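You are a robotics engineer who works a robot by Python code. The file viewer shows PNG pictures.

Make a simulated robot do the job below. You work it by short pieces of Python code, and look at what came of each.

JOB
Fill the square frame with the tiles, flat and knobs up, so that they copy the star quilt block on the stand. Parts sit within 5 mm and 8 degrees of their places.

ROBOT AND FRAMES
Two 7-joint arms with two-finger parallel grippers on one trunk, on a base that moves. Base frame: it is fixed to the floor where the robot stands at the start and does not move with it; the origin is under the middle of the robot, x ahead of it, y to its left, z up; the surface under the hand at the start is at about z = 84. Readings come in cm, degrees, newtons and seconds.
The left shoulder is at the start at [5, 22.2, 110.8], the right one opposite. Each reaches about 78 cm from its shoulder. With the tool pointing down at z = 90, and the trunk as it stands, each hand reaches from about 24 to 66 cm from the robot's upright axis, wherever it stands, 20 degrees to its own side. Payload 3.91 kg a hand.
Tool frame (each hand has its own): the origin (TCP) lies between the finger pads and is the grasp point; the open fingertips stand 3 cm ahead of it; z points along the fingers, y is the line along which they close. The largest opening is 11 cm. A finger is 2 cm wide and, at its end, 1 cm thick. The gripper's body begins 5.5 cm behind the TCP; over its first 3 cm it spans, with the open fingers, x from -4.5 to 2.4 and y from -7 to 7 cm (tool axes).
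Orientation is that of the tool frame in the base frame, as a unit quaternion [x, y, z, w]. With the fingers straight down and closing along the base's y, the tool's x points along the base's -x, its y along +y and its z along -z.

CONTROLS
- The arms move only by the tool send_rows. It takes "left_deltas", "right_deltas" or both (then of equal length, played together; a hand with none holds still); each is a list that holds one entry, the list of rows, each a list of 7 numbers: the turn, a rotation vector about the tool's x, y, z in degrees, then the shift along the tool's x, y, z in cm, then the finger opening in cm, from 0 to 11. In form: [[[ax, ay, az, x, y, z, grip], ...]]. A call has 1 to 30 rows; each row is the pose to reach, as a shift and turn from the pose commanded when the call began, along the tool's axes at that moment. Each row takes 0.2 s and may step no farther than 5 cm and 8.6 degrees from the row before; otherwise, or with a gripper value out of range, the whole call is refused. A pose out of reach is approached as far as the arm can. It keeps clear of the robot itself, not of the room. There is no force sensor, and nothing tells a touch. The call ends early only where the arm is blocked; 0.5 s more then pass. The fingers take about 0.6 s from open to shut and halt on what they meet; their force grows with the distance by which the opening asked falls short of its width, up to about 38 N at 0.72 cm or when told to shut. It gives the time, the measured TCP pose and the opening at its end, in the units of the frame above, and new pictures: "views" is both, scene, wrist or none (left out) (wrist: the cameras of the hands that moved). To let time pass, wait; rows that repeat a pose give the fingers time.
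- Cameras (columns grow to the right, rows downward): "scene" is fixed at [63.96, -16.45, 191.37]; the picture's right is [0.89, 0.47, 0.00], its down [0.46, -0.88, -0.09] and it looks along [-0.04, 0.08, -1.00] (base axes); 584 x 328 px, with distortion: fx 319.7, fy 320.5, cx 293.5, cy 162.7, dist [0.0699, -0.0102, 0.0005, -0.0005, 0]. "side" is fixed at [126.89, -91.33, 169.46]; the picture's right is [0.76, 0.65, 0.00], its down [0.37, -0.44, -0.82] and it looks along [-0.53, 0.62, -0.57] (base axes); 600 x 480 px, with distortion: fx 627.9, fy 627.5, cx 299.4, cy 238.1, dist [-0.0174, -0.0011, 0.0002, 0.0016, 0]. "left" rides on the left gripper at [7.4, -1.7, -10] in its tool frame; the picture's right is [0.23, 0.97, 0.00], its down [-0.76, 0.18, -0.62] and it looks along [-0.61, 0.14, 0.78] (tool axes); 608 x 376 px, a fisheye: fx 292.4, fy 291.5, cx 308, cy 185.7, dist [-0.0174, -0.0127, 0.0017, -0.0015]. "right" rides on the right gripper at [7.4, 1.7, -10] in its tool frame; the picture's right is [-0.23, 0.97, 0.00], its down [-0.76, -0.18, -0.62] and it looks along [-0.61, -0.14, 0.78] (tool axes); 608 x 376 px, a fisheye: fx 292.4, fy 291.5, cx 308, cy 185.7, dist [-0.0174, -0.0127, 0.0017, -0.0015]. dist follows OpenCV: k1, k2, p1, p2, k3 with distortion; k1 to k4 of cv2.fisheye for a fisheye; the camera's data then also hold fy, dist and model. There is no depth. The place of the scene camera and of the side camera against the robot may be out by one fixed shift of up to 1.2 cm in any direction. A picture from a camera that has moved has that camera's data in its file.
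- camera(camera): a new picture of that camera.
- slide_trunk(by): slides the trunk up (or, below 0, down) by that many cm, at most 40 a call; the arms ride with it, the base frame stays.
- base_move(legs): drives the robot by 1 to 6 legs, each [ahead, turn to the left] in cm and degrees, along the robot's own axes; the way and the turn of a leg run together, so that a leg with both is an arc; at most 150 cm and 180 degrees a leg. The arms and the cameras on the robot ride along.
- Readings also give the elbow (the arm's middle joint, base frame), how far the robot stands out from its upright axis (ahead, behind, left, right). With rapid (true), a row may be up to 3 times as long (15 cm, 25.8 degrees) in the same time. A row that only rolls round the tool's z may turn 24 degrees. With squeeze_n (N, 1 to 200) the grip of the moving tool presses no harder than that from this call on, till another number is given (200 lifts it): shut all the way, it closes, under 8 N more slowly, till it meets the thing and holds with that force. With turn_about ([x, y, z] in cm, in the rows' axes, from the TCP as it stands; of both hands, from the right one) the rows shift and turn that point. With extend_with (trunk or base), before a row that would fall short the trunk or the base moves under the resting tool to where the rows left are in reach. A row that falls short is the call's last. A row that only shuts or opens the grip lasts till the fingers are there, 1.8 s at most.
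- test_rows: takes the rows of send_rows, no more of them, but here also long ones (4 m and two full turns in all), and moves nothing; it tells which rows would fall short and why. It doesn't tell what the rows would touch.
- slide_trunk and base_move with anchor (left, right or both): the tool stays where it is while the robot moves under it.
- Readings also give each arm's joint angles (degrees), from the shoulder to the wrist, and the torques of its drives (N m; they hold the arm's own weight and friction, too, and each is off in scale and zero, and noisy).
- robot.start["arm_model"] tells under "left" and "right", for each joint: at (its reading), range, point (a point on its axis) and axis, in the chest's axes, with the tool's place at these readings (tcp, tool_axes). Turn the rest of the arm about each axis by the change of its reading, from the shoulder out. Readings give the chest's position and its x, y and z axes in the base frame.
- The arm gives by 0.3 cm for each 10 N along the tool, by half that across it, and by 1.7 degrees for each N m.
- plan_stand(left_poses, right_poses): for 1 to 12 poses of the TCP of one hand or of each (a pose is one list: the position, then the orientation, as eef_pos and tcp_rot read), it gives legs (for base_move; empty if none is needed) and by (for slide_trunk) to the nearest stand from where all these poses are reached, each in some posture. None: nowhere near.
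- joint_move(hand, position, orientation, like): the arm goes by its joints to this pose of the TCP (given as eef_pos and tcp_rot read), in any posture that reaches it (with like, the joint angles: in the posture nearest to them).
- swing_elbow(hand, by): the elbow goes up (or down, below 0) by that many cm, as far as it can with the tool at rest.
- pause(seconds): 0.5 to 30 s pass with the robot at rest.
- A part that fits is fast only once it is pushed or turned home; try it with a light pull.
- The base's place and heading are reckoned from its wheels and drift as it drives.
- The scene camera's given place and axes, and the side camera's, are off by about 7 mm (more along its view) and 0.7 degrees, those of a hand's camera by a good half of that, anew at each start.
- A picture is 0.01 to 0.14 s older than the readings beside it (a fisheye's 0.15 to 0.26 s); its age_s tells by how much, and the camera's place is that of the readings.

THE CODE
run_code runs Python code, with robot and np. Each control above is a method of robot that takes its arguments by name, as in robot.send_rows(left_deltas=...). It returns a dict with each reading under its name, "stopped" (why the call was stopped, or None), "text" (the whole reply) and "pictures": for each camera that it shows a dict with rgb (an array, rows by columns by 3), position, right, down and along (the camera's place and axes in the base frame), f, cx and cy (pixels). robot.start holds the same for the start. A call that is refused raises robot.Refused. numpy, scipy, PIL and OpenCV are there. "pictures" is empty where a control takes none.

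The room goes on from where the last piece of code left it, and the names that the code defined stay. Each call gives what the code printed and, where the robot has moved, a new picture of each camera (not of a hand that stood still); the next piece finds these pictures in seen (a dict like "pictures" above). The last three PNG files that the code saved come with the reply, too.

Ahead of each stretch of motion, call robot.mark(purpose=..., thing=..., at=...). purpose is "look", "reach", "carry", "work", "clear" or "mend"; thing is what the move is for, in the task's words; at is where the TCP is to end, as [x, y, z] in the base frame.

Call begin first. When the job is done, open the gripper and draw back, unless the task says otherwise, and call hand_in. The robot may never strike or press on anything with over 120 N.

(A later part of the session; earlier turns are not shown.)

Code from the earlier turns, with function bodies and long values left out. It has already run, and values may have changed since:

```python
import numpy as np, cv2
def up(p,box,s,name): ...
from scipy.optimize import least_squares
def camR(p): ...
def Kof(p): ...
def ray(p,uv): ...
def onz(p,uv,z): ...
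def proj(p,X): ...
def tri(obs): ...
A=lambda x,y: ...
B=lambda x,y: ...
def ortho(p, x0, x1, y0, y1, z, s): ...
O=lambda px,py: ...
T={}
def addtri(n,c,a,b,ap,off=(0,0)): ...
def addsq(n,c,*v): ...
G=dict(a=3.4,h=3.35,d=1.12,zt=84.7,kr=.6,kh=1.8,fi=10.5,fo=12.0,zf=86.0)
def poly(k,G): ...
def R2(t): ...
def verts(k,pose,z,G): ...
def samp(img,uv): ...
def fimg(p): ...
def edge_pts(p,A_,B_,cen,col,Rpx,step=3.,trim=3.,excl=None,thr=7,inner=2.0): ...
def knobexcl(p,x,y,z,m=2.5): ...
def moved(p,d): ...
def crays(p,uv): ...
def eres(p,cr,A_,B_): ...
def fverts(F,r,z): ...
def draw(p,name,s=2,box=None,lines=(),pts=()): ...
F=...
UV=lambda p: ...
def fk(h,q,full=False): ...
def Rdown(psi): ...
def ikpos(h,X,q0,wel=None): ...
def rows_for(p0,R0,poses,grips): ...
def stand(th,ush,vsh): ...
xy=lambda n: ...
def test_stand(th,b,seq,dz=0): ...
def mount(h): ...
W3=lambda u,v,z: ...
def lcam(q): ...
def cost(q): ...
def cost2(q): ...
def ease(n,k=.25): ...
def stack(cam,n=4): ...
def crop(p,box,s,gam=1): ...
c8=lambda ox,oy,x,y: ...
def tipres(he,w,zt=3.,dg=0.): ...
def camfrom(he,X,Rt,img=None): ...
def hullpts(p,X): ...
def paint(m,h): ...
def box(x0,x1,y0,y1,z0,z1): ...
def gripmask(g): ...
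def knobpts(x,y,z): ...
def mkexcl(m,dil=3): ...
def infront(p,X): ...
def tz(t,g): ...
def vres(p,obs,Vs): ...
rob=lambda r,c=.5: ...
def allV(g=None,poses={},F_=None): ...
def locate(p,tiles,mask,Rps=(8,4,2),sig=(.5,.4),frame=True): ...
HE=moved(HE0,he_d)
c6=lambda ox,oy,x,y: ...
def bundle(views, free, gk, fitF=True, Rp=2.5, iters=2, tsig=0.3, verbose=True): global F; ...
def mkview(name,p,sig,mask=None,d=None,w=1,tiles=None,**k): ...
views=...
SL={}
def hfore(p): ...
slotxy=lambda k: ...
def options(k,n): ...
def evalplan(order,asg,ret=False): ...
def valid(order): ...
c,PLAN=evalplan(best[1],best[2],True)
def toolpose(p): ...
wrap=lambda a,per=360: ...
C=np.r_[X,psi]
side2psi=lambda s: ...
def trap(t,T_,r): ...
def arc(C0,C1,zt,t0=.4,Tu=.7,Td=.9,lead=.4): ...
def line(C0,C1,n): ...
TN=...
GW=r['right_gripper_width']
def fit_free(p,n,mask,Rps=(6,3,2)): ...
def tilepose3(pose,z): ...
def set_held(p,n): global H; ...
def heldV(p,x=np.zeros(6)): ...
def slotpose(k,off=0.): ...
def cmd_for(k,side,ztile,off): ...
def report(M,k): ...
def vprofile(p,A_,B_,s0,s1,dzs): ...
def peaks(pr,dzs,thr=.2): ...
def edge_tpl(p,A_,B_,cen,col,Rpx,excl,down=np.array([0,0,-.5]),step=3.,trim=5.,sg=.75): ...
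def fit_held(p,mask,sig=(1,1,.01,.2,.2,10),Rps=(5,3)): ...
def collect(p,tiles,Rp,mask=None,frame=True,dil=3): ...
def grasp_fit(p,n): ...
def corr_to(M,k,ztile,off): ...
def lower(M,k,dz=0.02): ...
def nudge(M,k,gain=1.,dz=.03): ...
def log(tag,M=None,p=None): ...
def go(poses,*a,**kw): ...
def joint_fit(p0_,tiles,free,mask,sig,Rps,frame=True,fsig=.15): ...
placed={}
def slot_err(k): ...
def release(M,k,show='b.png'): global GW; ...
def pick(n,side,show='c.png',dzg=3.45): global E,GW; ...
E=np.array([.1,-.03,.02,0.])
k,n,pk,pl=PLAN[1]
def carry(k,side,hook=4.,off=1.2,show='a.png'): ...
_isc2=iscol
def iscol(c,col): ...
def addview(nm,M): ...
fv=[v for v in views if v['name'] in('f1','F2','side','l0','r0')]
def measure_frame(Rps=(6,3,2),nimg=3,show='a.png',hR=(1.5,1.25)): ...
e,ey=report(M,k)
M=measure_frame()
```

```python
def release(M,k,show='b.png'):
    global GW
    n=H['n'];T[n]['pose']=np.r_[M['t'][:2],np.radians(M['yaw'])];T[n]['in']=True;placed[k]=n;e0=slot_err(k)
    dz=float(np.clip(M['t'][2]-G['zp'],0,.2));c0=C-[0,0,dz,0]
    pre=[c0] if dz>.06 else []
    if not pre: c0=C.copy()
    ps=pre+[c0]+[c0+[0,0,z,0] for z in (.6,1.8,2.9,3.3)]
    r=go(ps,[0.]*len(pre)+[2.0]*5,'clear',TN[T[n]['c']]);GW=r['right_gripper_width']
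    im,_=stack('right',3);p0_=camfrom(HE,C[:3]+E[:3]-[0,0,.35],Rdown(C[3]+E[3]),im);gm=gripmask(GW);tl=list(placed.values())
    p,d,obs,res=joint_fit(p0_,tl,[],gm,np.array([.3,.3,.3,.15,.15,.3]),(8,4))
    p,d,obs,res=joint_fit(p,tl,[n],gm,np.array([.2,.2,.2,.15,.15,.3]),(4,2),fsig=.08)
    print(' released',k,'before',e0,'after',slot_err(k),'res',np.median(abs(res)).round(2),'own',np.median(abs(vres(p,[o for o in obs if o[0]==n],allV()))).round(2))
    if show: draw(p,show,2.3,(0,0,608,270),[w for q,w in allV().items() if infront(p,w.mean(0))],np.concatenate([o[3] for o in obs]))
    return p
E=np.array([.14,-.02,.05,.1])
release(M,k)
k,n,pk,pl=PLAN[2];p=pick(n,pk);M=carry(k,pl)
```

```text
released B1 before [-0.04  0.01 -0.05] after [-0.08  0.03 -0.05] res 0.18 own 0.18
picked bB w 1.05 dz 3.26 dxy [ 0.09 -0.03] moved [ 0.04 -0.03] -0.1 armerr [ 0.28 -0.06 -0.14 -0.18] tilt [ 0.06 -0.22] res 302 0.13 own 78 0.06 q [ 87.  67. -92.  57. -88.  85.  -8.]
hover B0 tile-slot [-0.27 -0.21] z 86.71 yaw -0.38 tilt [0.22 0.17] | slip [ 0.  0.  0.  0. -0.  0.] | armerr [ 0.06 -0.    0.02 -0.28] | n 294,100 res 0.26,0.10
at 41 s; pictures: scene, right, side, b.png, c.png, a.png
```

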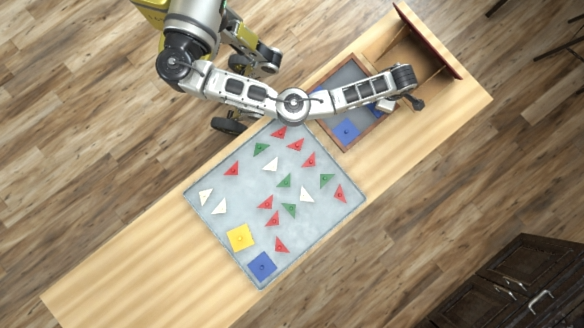

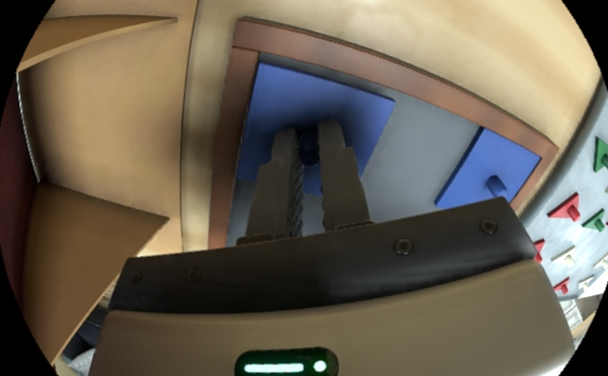

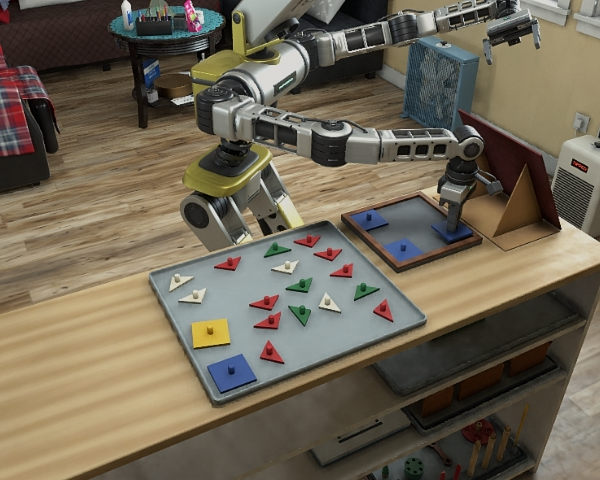

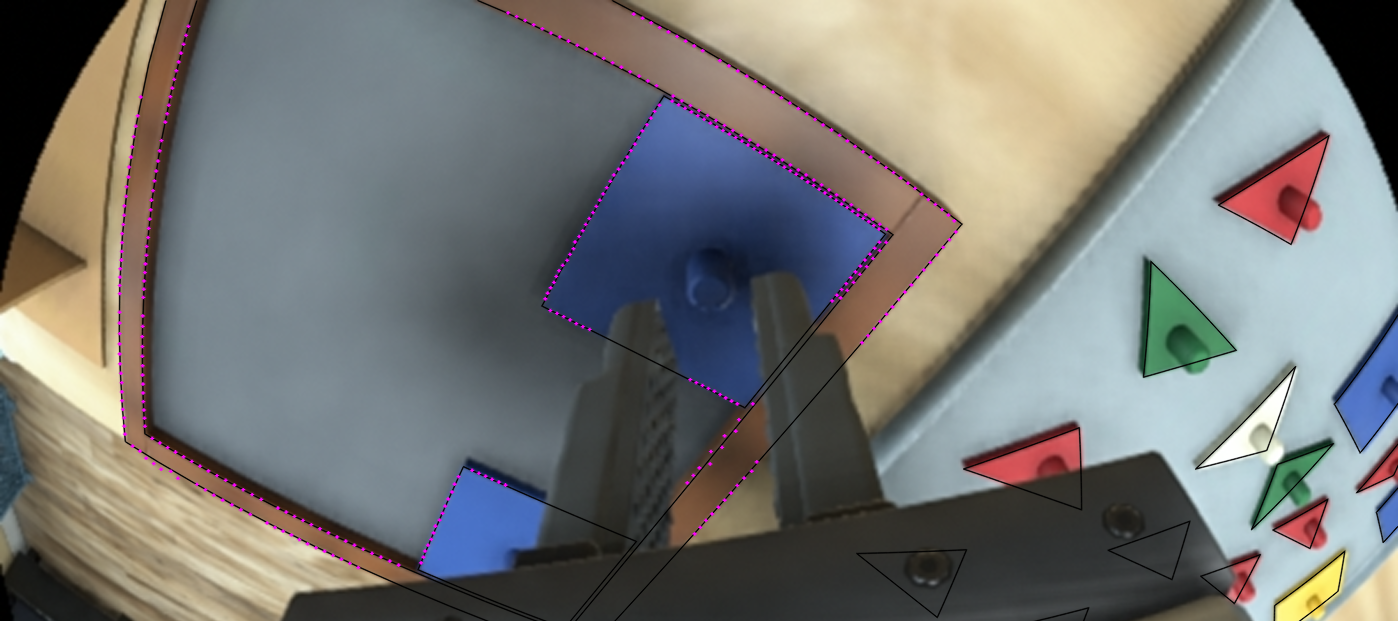

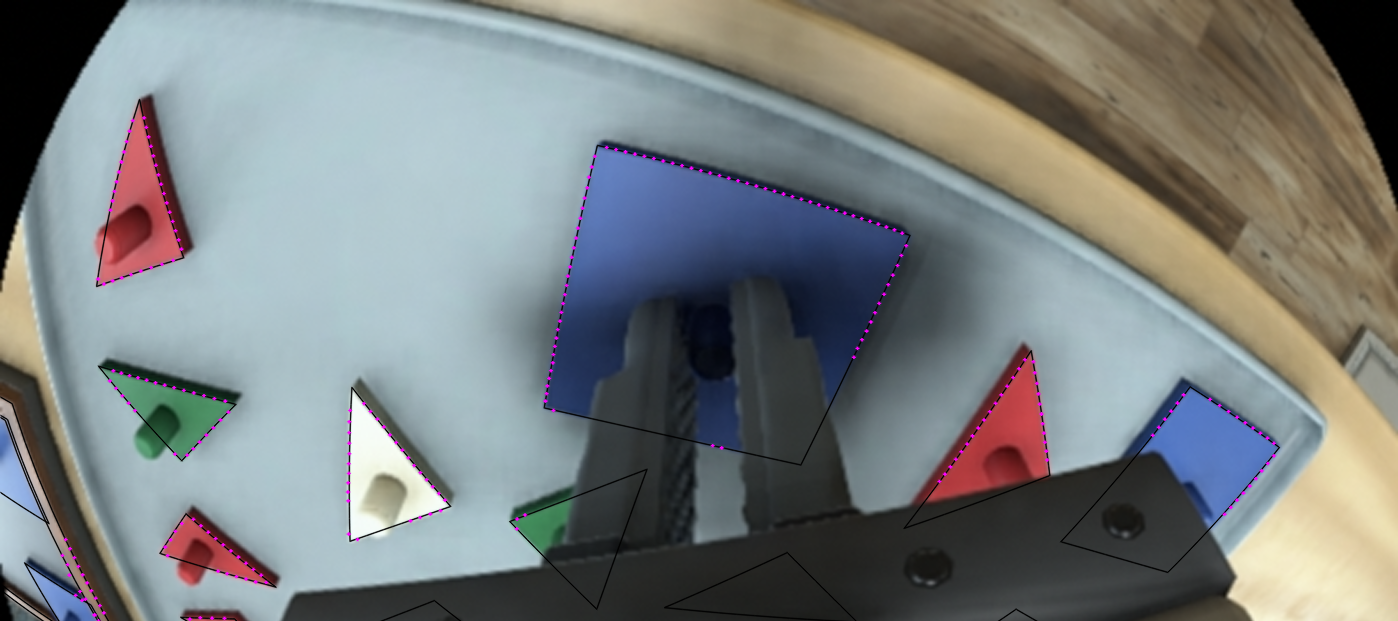

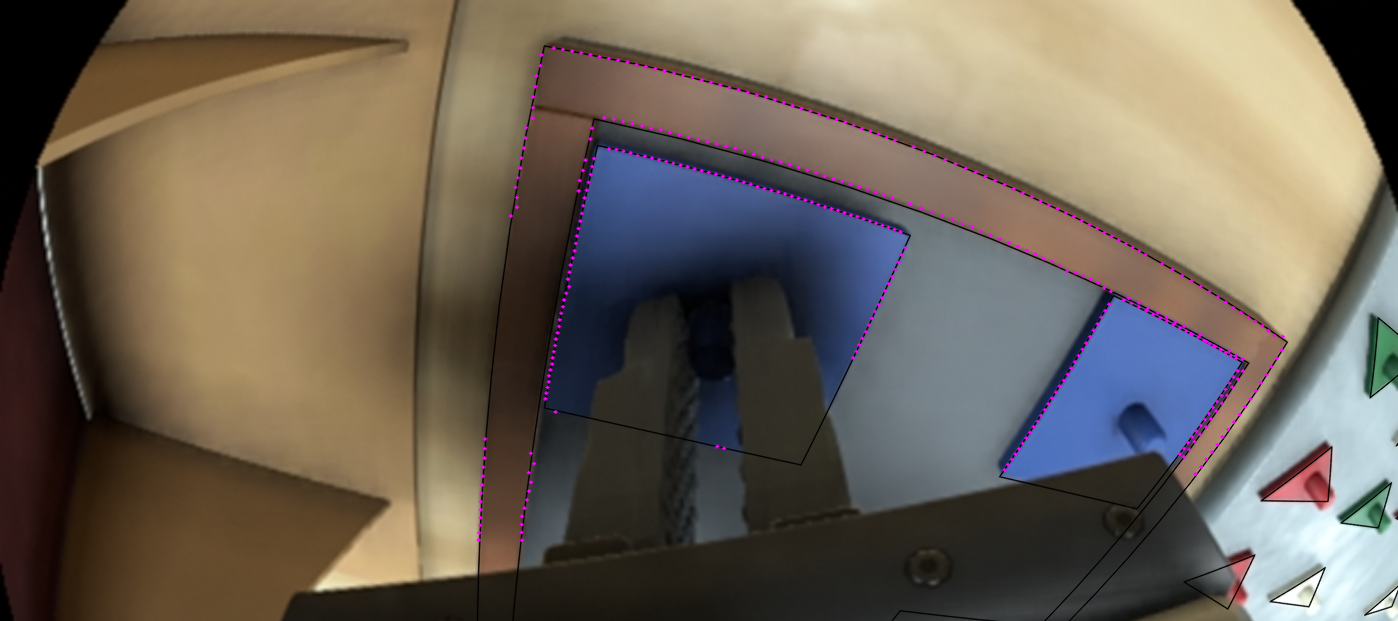

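```python
def edge_pts(p,A_,B_,cen,col,Rpx,step=3.,trim=3.,excl=None,thr=5,inner=2.0):
    a,b=proj(p,[A_,B_]);L=np.linalg.norm(b-a)
    if not np.isfinite(L) or L<2*trim+2 or L>900: return np.zeros((0,2))
    s=np.linspace(trim/L,1-trim/L,max(2,min(40,int((L-2*trim)/step)+1)))
    X=A_+s[:,None]*(B_-A_);uv=proj(p,X);tg=proj(p,X+1e-3*(B_-A_))-uv;tg/=np.linalg.norm(tg,axis=1)[:,None]
    n=np.c_[tg[:,1],-tg[:,0]];inn=proj(p,X+.01*(cen-X))-uv;n*=-np.sign((n*inn).sum(1))[:,None]
    w=((proj(p,X-[0,0,.5])-uv)*n).sum(1)
    H_,W=p['rgb'].shape[:2];ok=(uv[:,0]>4)&(uv[:,0]<W-5)&(uv[:,1]>4)&(uv[:,1]<H_-5)
    if excl is not None: ok&=~excl(uv)
    if not ok.any(): return np.zeros((0,2))
    uv,n,tg,w=uv[ok],n[ok],tg[ok],w[ok]
    t=np.arange(-Rpx-3,Rpx+1.01,.25)
    pr=sum(samp(fimg(p),uv[:,None]+t[None,:,None]*n[:,None]+o*tg[:,None]) for o in (-1.5,-.5,.5,1.5))/4
    g=np.linalg.norm(pr[:,2:]-pr[:,:-2],axis=2)*2;tt=t[1:-1];out=[];ki=int(inner*4)
    for i in range(len(uv)):
        gi=g[i];c=np.where((gi[1:-1]>=gi[:-2])&(gi[1:-1]>gi[2:])&(gi[1:-1]>thr))[0]+1
        c=[j for j in c if abs(tt[j])<=Rpx and j+1-ki>=0 and iscol(pr[i,j+1-ki],col)]
        if not c: continue
        gm=max(gi[j] for j in c);j=[j for j in c if gi[j]>(.3 if w[i]>1 else .75)*gm][0]
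        d=.5*(gi[j-1]-gi[j+1])/(gi[j-1]-2*gi[j]+gi[j+1]-1e-9)
        out.append(uv[i]+(tt[j]+.25*d)*n[i])
    return np.array(out).reshape(-1,2)
def iscol(c,col):
    if col!='f': return _isc2(c,col)
    r,g,b=c[...,0]+1,c[...,1]+1,c[...,2]+1
    return (r>1.1*g)&((r-g)>.85*(g-b))&(g>.5*r)&(g>.95*b)&(r>42)
def edgestats(M):
    Vs=allV();print([(o[0],o[1],len(o[3]),np.median(vres(M['p'],[o],Vs)).round(2).item(),vres(M['p'],[o],Vs).std().round(2).item()) for o in M['obs']])
M=measure_frame();report(M,k);edgestats(M)
V=fverts(F,G['fi'],G['zf']);p=M['p']
for s0,s1 in ((.4,.6),(.7,.95)):
    X=V[0]+np.linspace(s0,s1,30)[:,None]*(V[1]-V[0]);ux=np.r_[R2(F[2])[:,0],0]
    print(np.array([np.r_[dd,samp(fimg(p),proj(p,X+ux*dd)).mean(0)] for dd in np.arange(-.2,.21,.033)]).T.round(2))
```

```text
tile-slot [-0.27 -0.21] z 86.70 yaw -0.38 tilt [0.23 0.18] | slip [ 0.    0.    0.    0.   -0.    0.01] | armerr [ 0.06 -0.    0.02 -0.28] | n 317,99 res 0.24,0.08
[('bD', 0, 15, 0.24, 0.05), ('bD', 1, 19, 0.2, 0.05), ('bD', 2, 29, -0.16, 0.07), ('fi', 0, 72, 1.47, 0.85), ('fi', 1, 26, -0.38, 0.94), ('fi', 3, 12, -0.22, 0.09), ('fo', 0, 83, -0.16, 0.31), ('fo', 1, 44, 0.15, 0.43), ('fo', 3, 17, -0.35, 0.2)]
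[[ -0.2   -0.17  -0.13  -0.1   -0.07  -0.04  -0.     0.03   0.06   0.1    0.13   0.16   0.2 ]
 [113.65 113.73 114.28 115.36 116.78 118.38 120.76 125.27 132.39 140.4  146.76 150.36 151.75]
 [124.38 123.82 122.95 121.38 118.57 114.37 109.87 107.32 108.17 111.38 114.63 116.59 117.37]
 [130.28 129.36 127.72 124.69 119.48 111.87 103.19  96.22  93.06  93.17  94.4   95.26  95.59]]
[[ -0.2   -0.17  -0.13  -0.1   -0.07  -0.04  -0.     0.03   0.06   0.1    0.13   0.16   0.2 ]
 [ 66.7   69.34  72.14  75.15  78.05  80.43  82.85  87.7   97.31 109.34 118.84 123.91 125.93]
 [ 71.74  74.46  76.99  79.08  80.    79.05  76.96  76.77  81.83  90.54  98.14 102.4  104.16]
 [ 74.61  77.36  79.76  81.36  81.19  78.38  73.75  70.71  73.15  79.94  86.45  90.26  91.92]]
at 41 s; pictures: a.png
```

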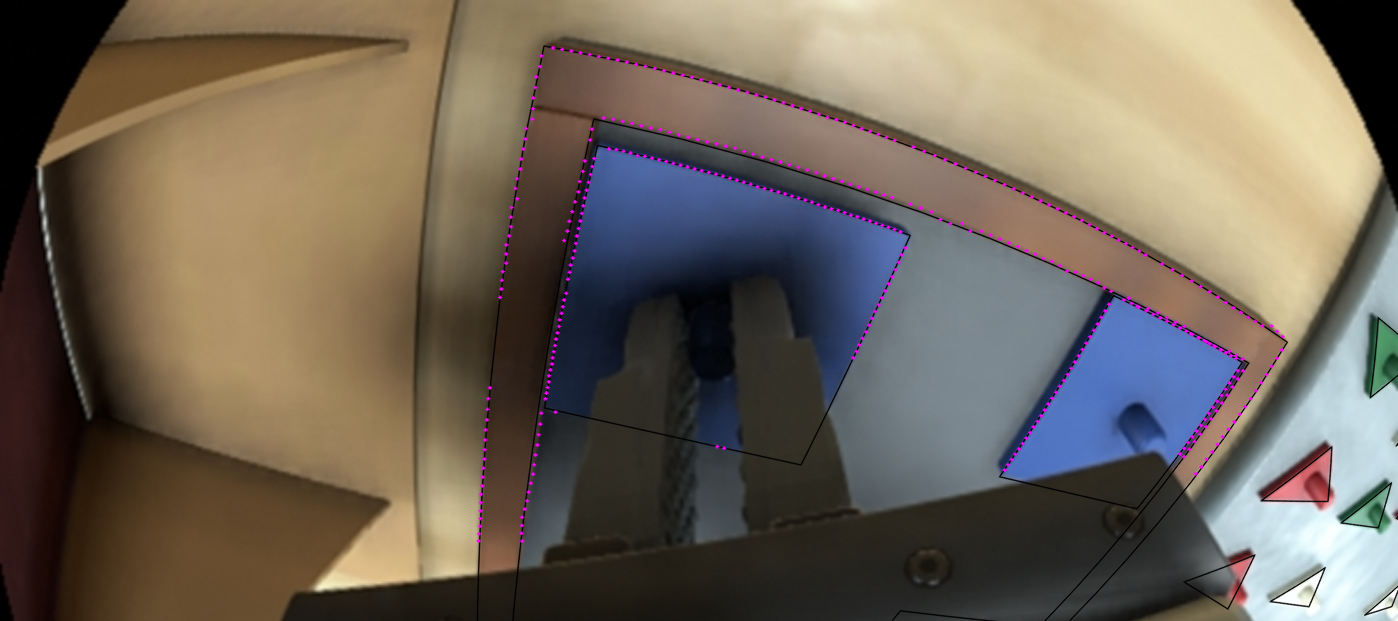

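```python
r=lower(M,k,.01);M=measure_frame();log('l',M);e,ey=report(M,k);up(M['p'],(150,10,470,210),4,'b.png')
```

```text
tile-slot [ 0.02 -0.  ] z 85.49 yaw -0.33 tilt [0.22 0.12] | slip [ 0.01  0.   -0.   -0.01  0.01 -0.48] | armerr [ 0.07 -0.01 -0.03 -0.13] | n 255,48 res 0.21,0.16
at 42 s; pictures: scene, right, side, a.png, b.png
```

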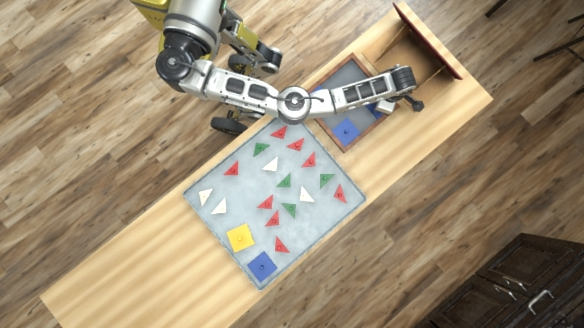

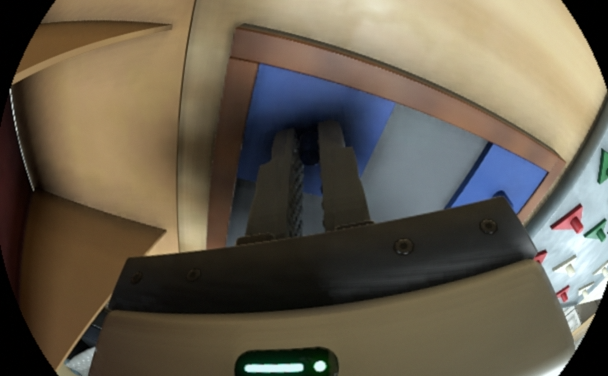

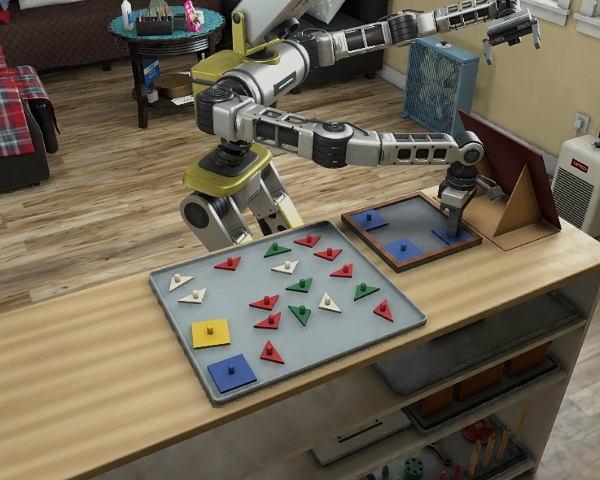

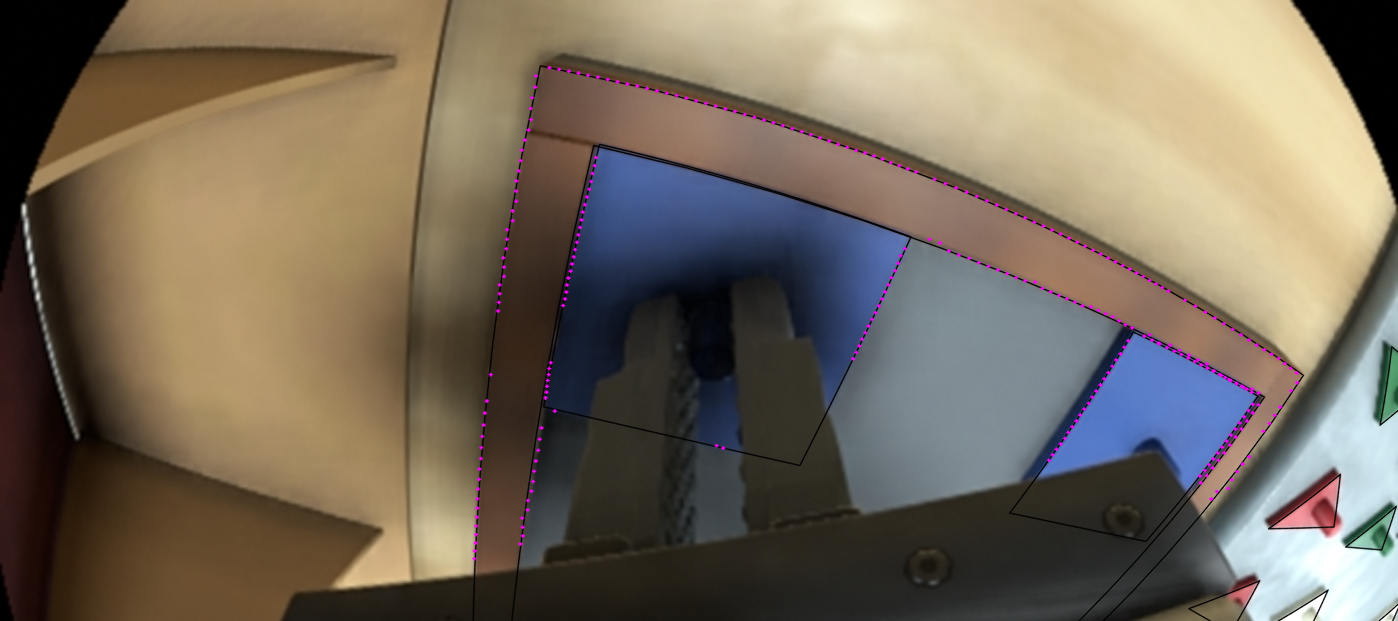

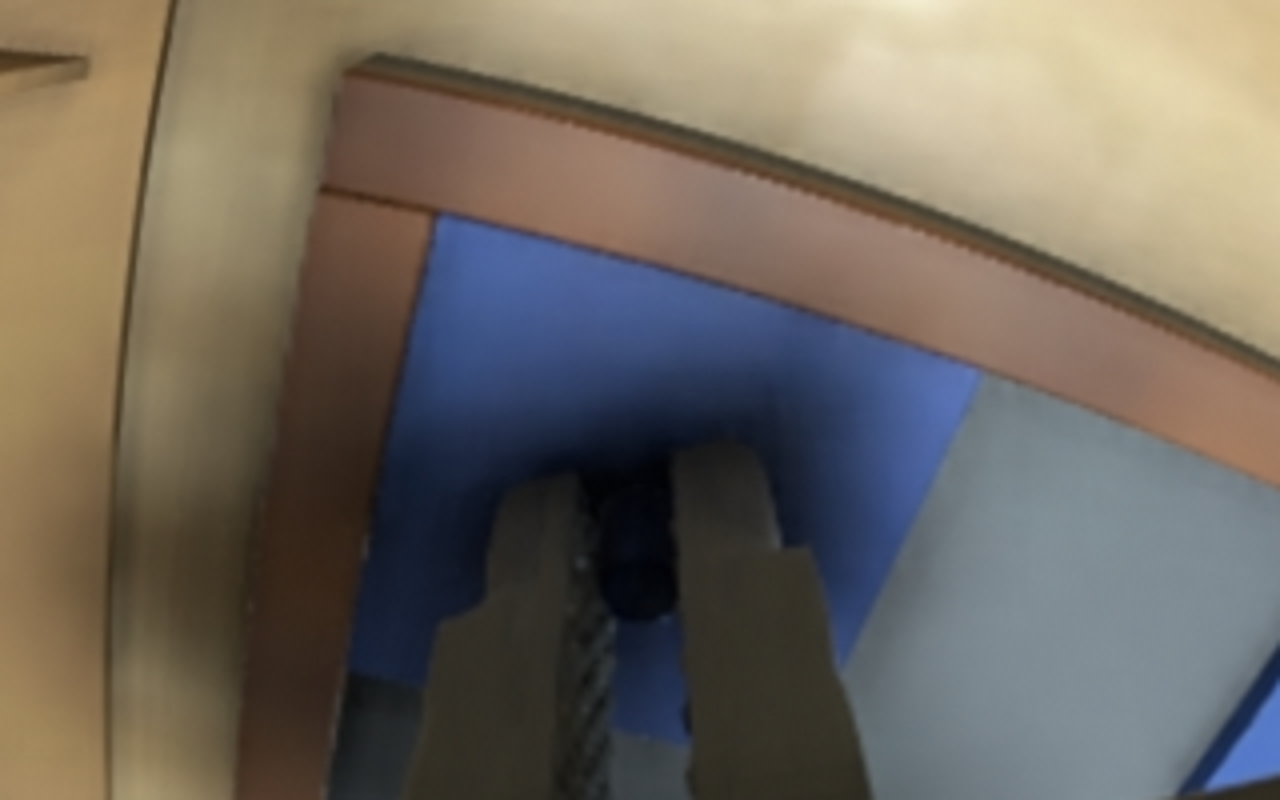

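```python
def put(k,pl,**kw):
    M=carry(k,pl,show=None,**kw);e=R2(-F[2])@(M['t'][:2]-slotpose(k,1.2)[:2])
    assert np.abs(e).max()<.3 and np.median(abs(M['res']))<.4 and len(M['res'])>90 and len(M['rh'])>25 and np.abs(M['x'][:2]).max()<.06,'check hover'
    r=lower(M,k,.01);M=measure_frame();log('l',M);print('down ',k,end='');report(M,k);return M
release(M,k,None)
k,n,pk,pl=PLAN[3];p=pick(n,pk);M=put(k,pl)
```

```text
released B0 before [ 0.02 -0.   -0.33] after [-0.02  0.02 -0.07] res 0.27 own 0.15
picked bC w 1.09 dz 3.28 dxy [ 0.13 -0.02] moved [0.01 0.  ] 2.6 armerr [ 0.29 -0.02 -0.12  0.3 ] tilt [ 0.04 -0.08] res 235 0.09 own 76 0.05 q [ 80.  74. -84.  36. -88.  86. -32.]
hover B2 tile-slot [ 0.12 -0.18] z 86.60 yaw -0.52 tilt [0.04 0.15] | slip [-0.02  0.01  0.    0.   -0.   -0.02] | armerr [ 0.07 -0.01 -0.09 -0.4 ] | n 227,99 res 0.23,0.13
down  B2 tile-slot [-0.02 -0.06] z 85.63 yaw 0.03 tilt [0.02 0.11] | slip [ 0.    0.01 -0.   -0.    0.01  0.03] | armerr [ 0.03 -0.03 -0.   -0.42] | n 199,100 res 0.24,0.07
at 55 s; pictures: scene, right, side, c.png, a.png
```

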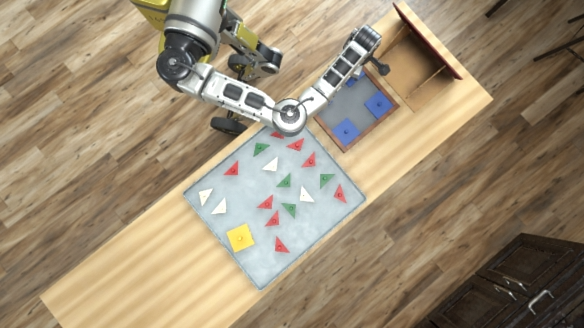

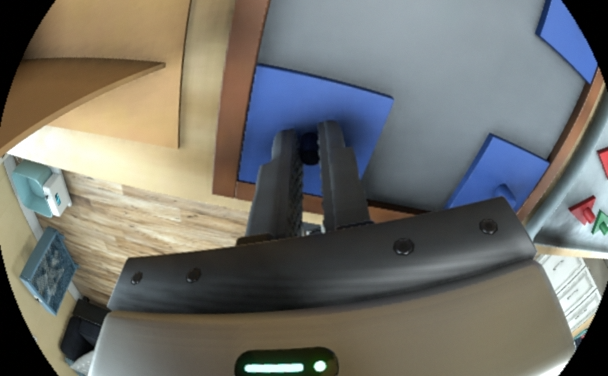

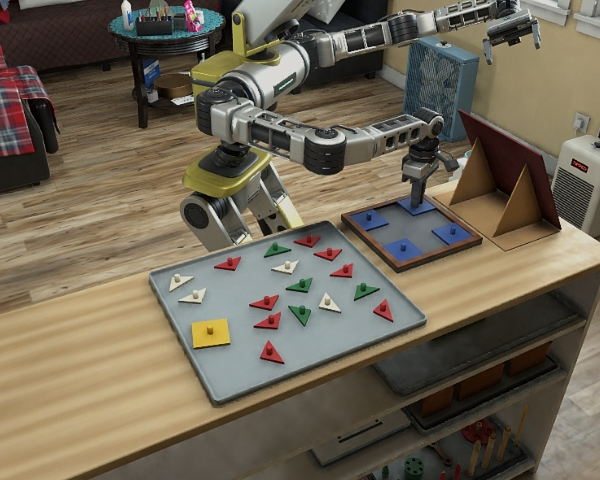

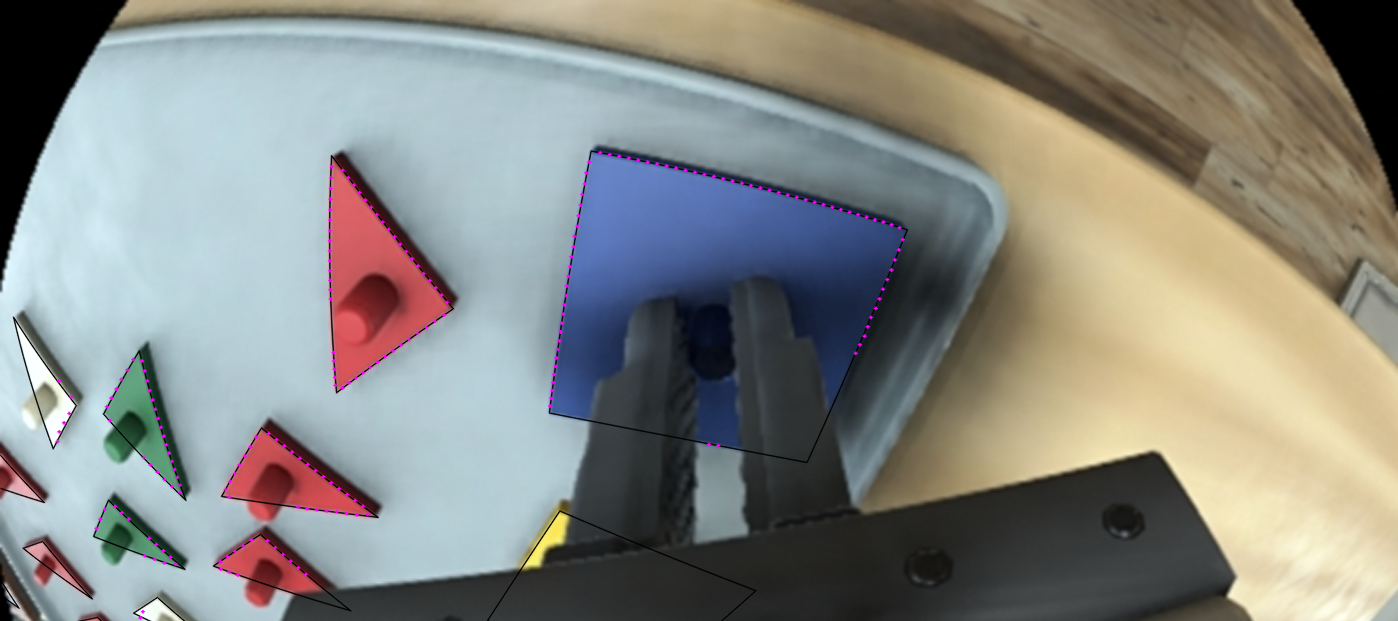

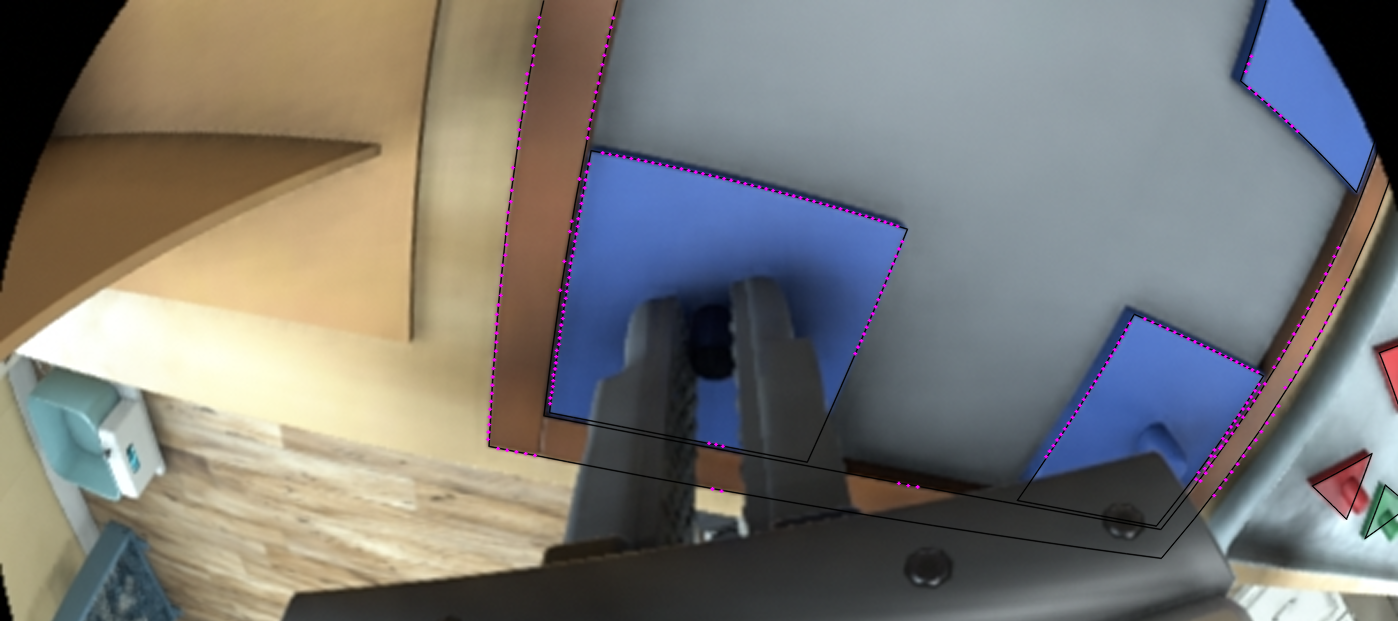

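```python
for s_ in SL.values(): s_['nom']=s_['xy'].copy()
def local_poly(kind,xy_,yaw): return poly(kind,G)@R2(yaw).T+xy_
def sep(P,Q):
    best=-1e9
    for A_,B_ in ((P,Q),(Q,P)):
        e=np.roll(A_,-1,0)-A_;nn=np.c_[e[:,1],-e[:,0]];nn/=np.linalg.norm(nn,axis=1)[:,None]
        best=max(best,max(((B_-A_[i])@nn[i]).min() for i in range(len(A_))))
    return best
def inframe(n): t=T[n];return local_poly(t['k'],R2(-F[2])@(t['pose'][:2]-F[:2]),t['pose'][2]-F[2])
def gaps(k,xy_):
    P=local_poly('s' if k[0] in 'BY' else 't',xy_,np.radians(SL[k]['yaw']))
    g={q:sep(P,inframe(n)) for q,n in placed.items() if q!=k};g['rim']=10.55-np.abs(P).max();return g
def adapt(k):
    nom=SL[k]['nom'];want={'W':.2,'R':.08,'G':.1,'Y':.3}[k[0]]
    def f(x):
        g=gaps(k,x);return np.r_[(x-nom),[8*max(0,(.05 if q=='rim' else want)-v) for q,v in g.items()]]
    SL[k]['xy']=least_squares(f,nom,diff_step=None).x
    sh=lambda g:{q:round(float(v),2) for q,v in g.items() if v<.6}
    print(' slot',k,'shift',SL[k]['xy']-nom,sh(gaps(k,SL[k]['xy'])),'at entry',sh(gaps(k,SL[k]['xy']+SL[k]['off'])))
release(M,k,None)
k,n,pk,pl=PLAN[4];adapt(k);p=pick(n,pk);M=carry(k,pl)
```

```text
released B2 before [-0.02 -0.06  0.03] after [-0.01  0.02 -0.28] res 0.2 own 0.13
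 slot W0 shift [0.   0.01] {'B1': 0.2, 'B0': 0.22, 'rim': 0.05} at entry {'B1': 0.2, 'B0': 0.22, 'rim': 0.2}
picked wD w 1.08 dz 3.39 dxy [ 0.   -0.02] moved [ 0.04 -0.17] 0.0 armerr [ 0.19 -0.21 -0.01 -0.2 ] tilt [ 0.06 -0.01] res 141 0.11 own 44 0.14 q [ 93. 136. -98. 123. -95.  86.   3.]
hover W0 tile-slot [-0.32 -0.06] z 86.80 yaw 0.25 tilt [ 0.1  -0.01] | slip [-0.01  0.02  0.   -0.   -0.    0.09] | armerr [-0.01 -0.    0.12  0.25] | n 488,57 res 0.19,0.17
at 67 s; pictures: scene, right, side, c.png, a.png
```

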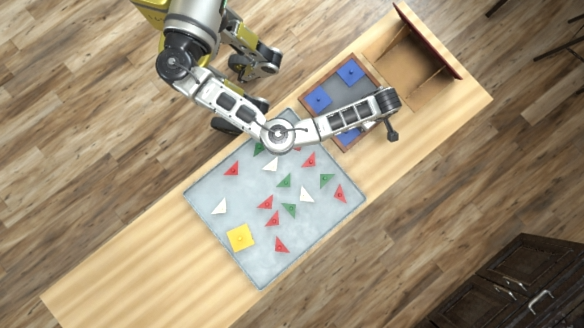

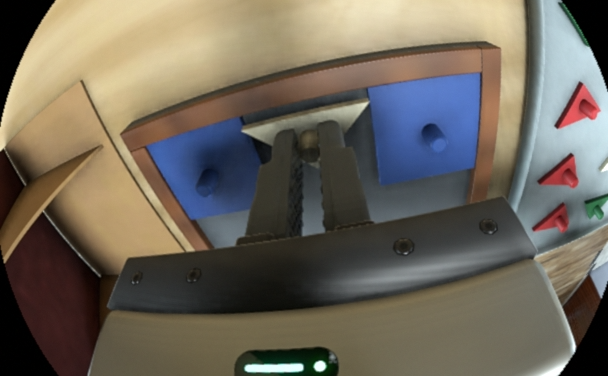

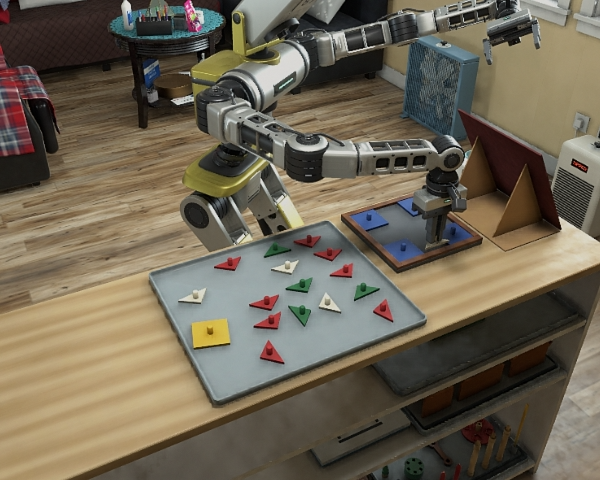

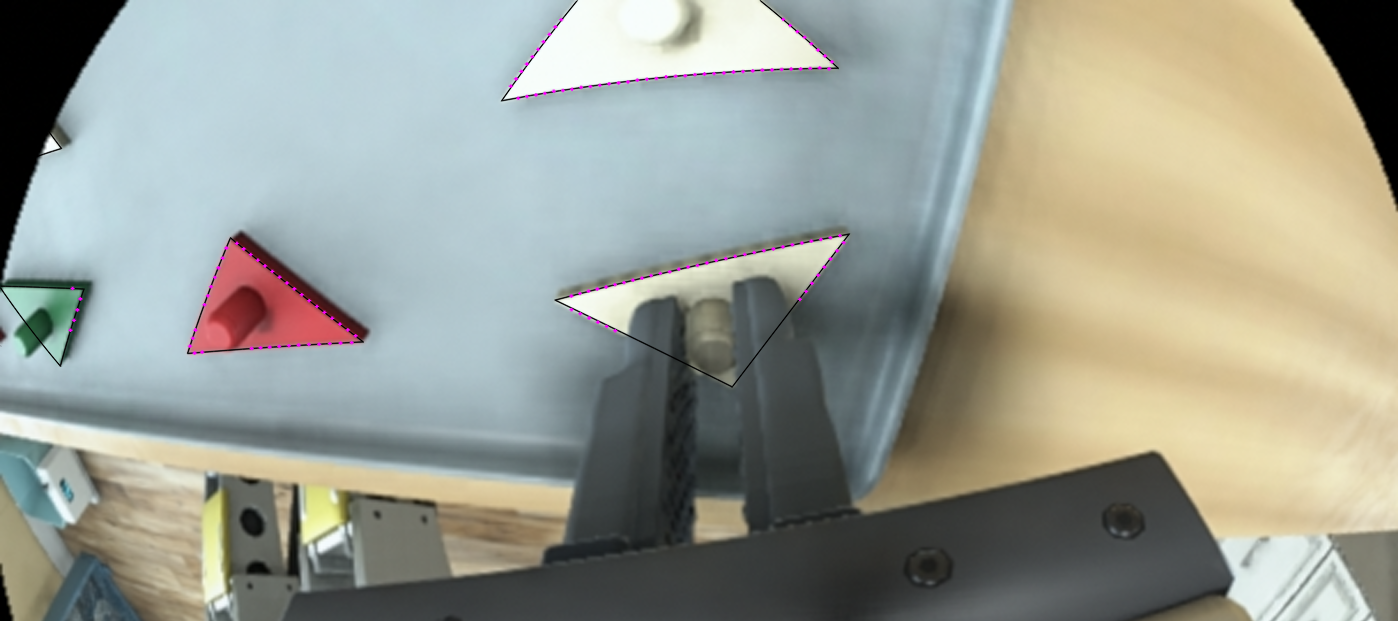

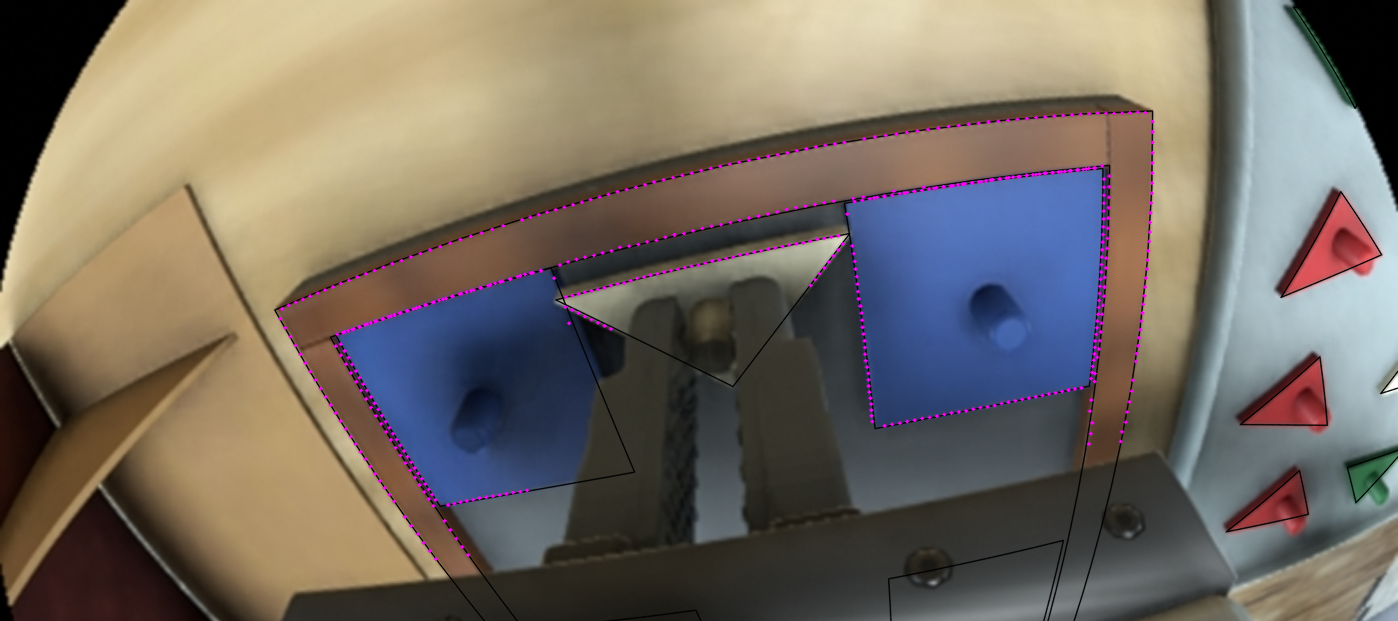

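```python
r=lower(M,k,.01);M=measure_frame();log('l',M);e,ey=report(M,k);up(M['p'],(200,40,420,200),6,'b.png')
```

```text
tile-slot [-0.05  0.06] z 85.50 yaw -0.09 tilt [ 0.1  -0.05] | slip [ 0.05 -0.01 -0.    0.    0.    0.16] | armerr [0.01 0.02 0.07 0.1 ] | n 468,56 res 0.22,0.06
at 68 s; pictures: scene, right, side, a.png, b.png
```

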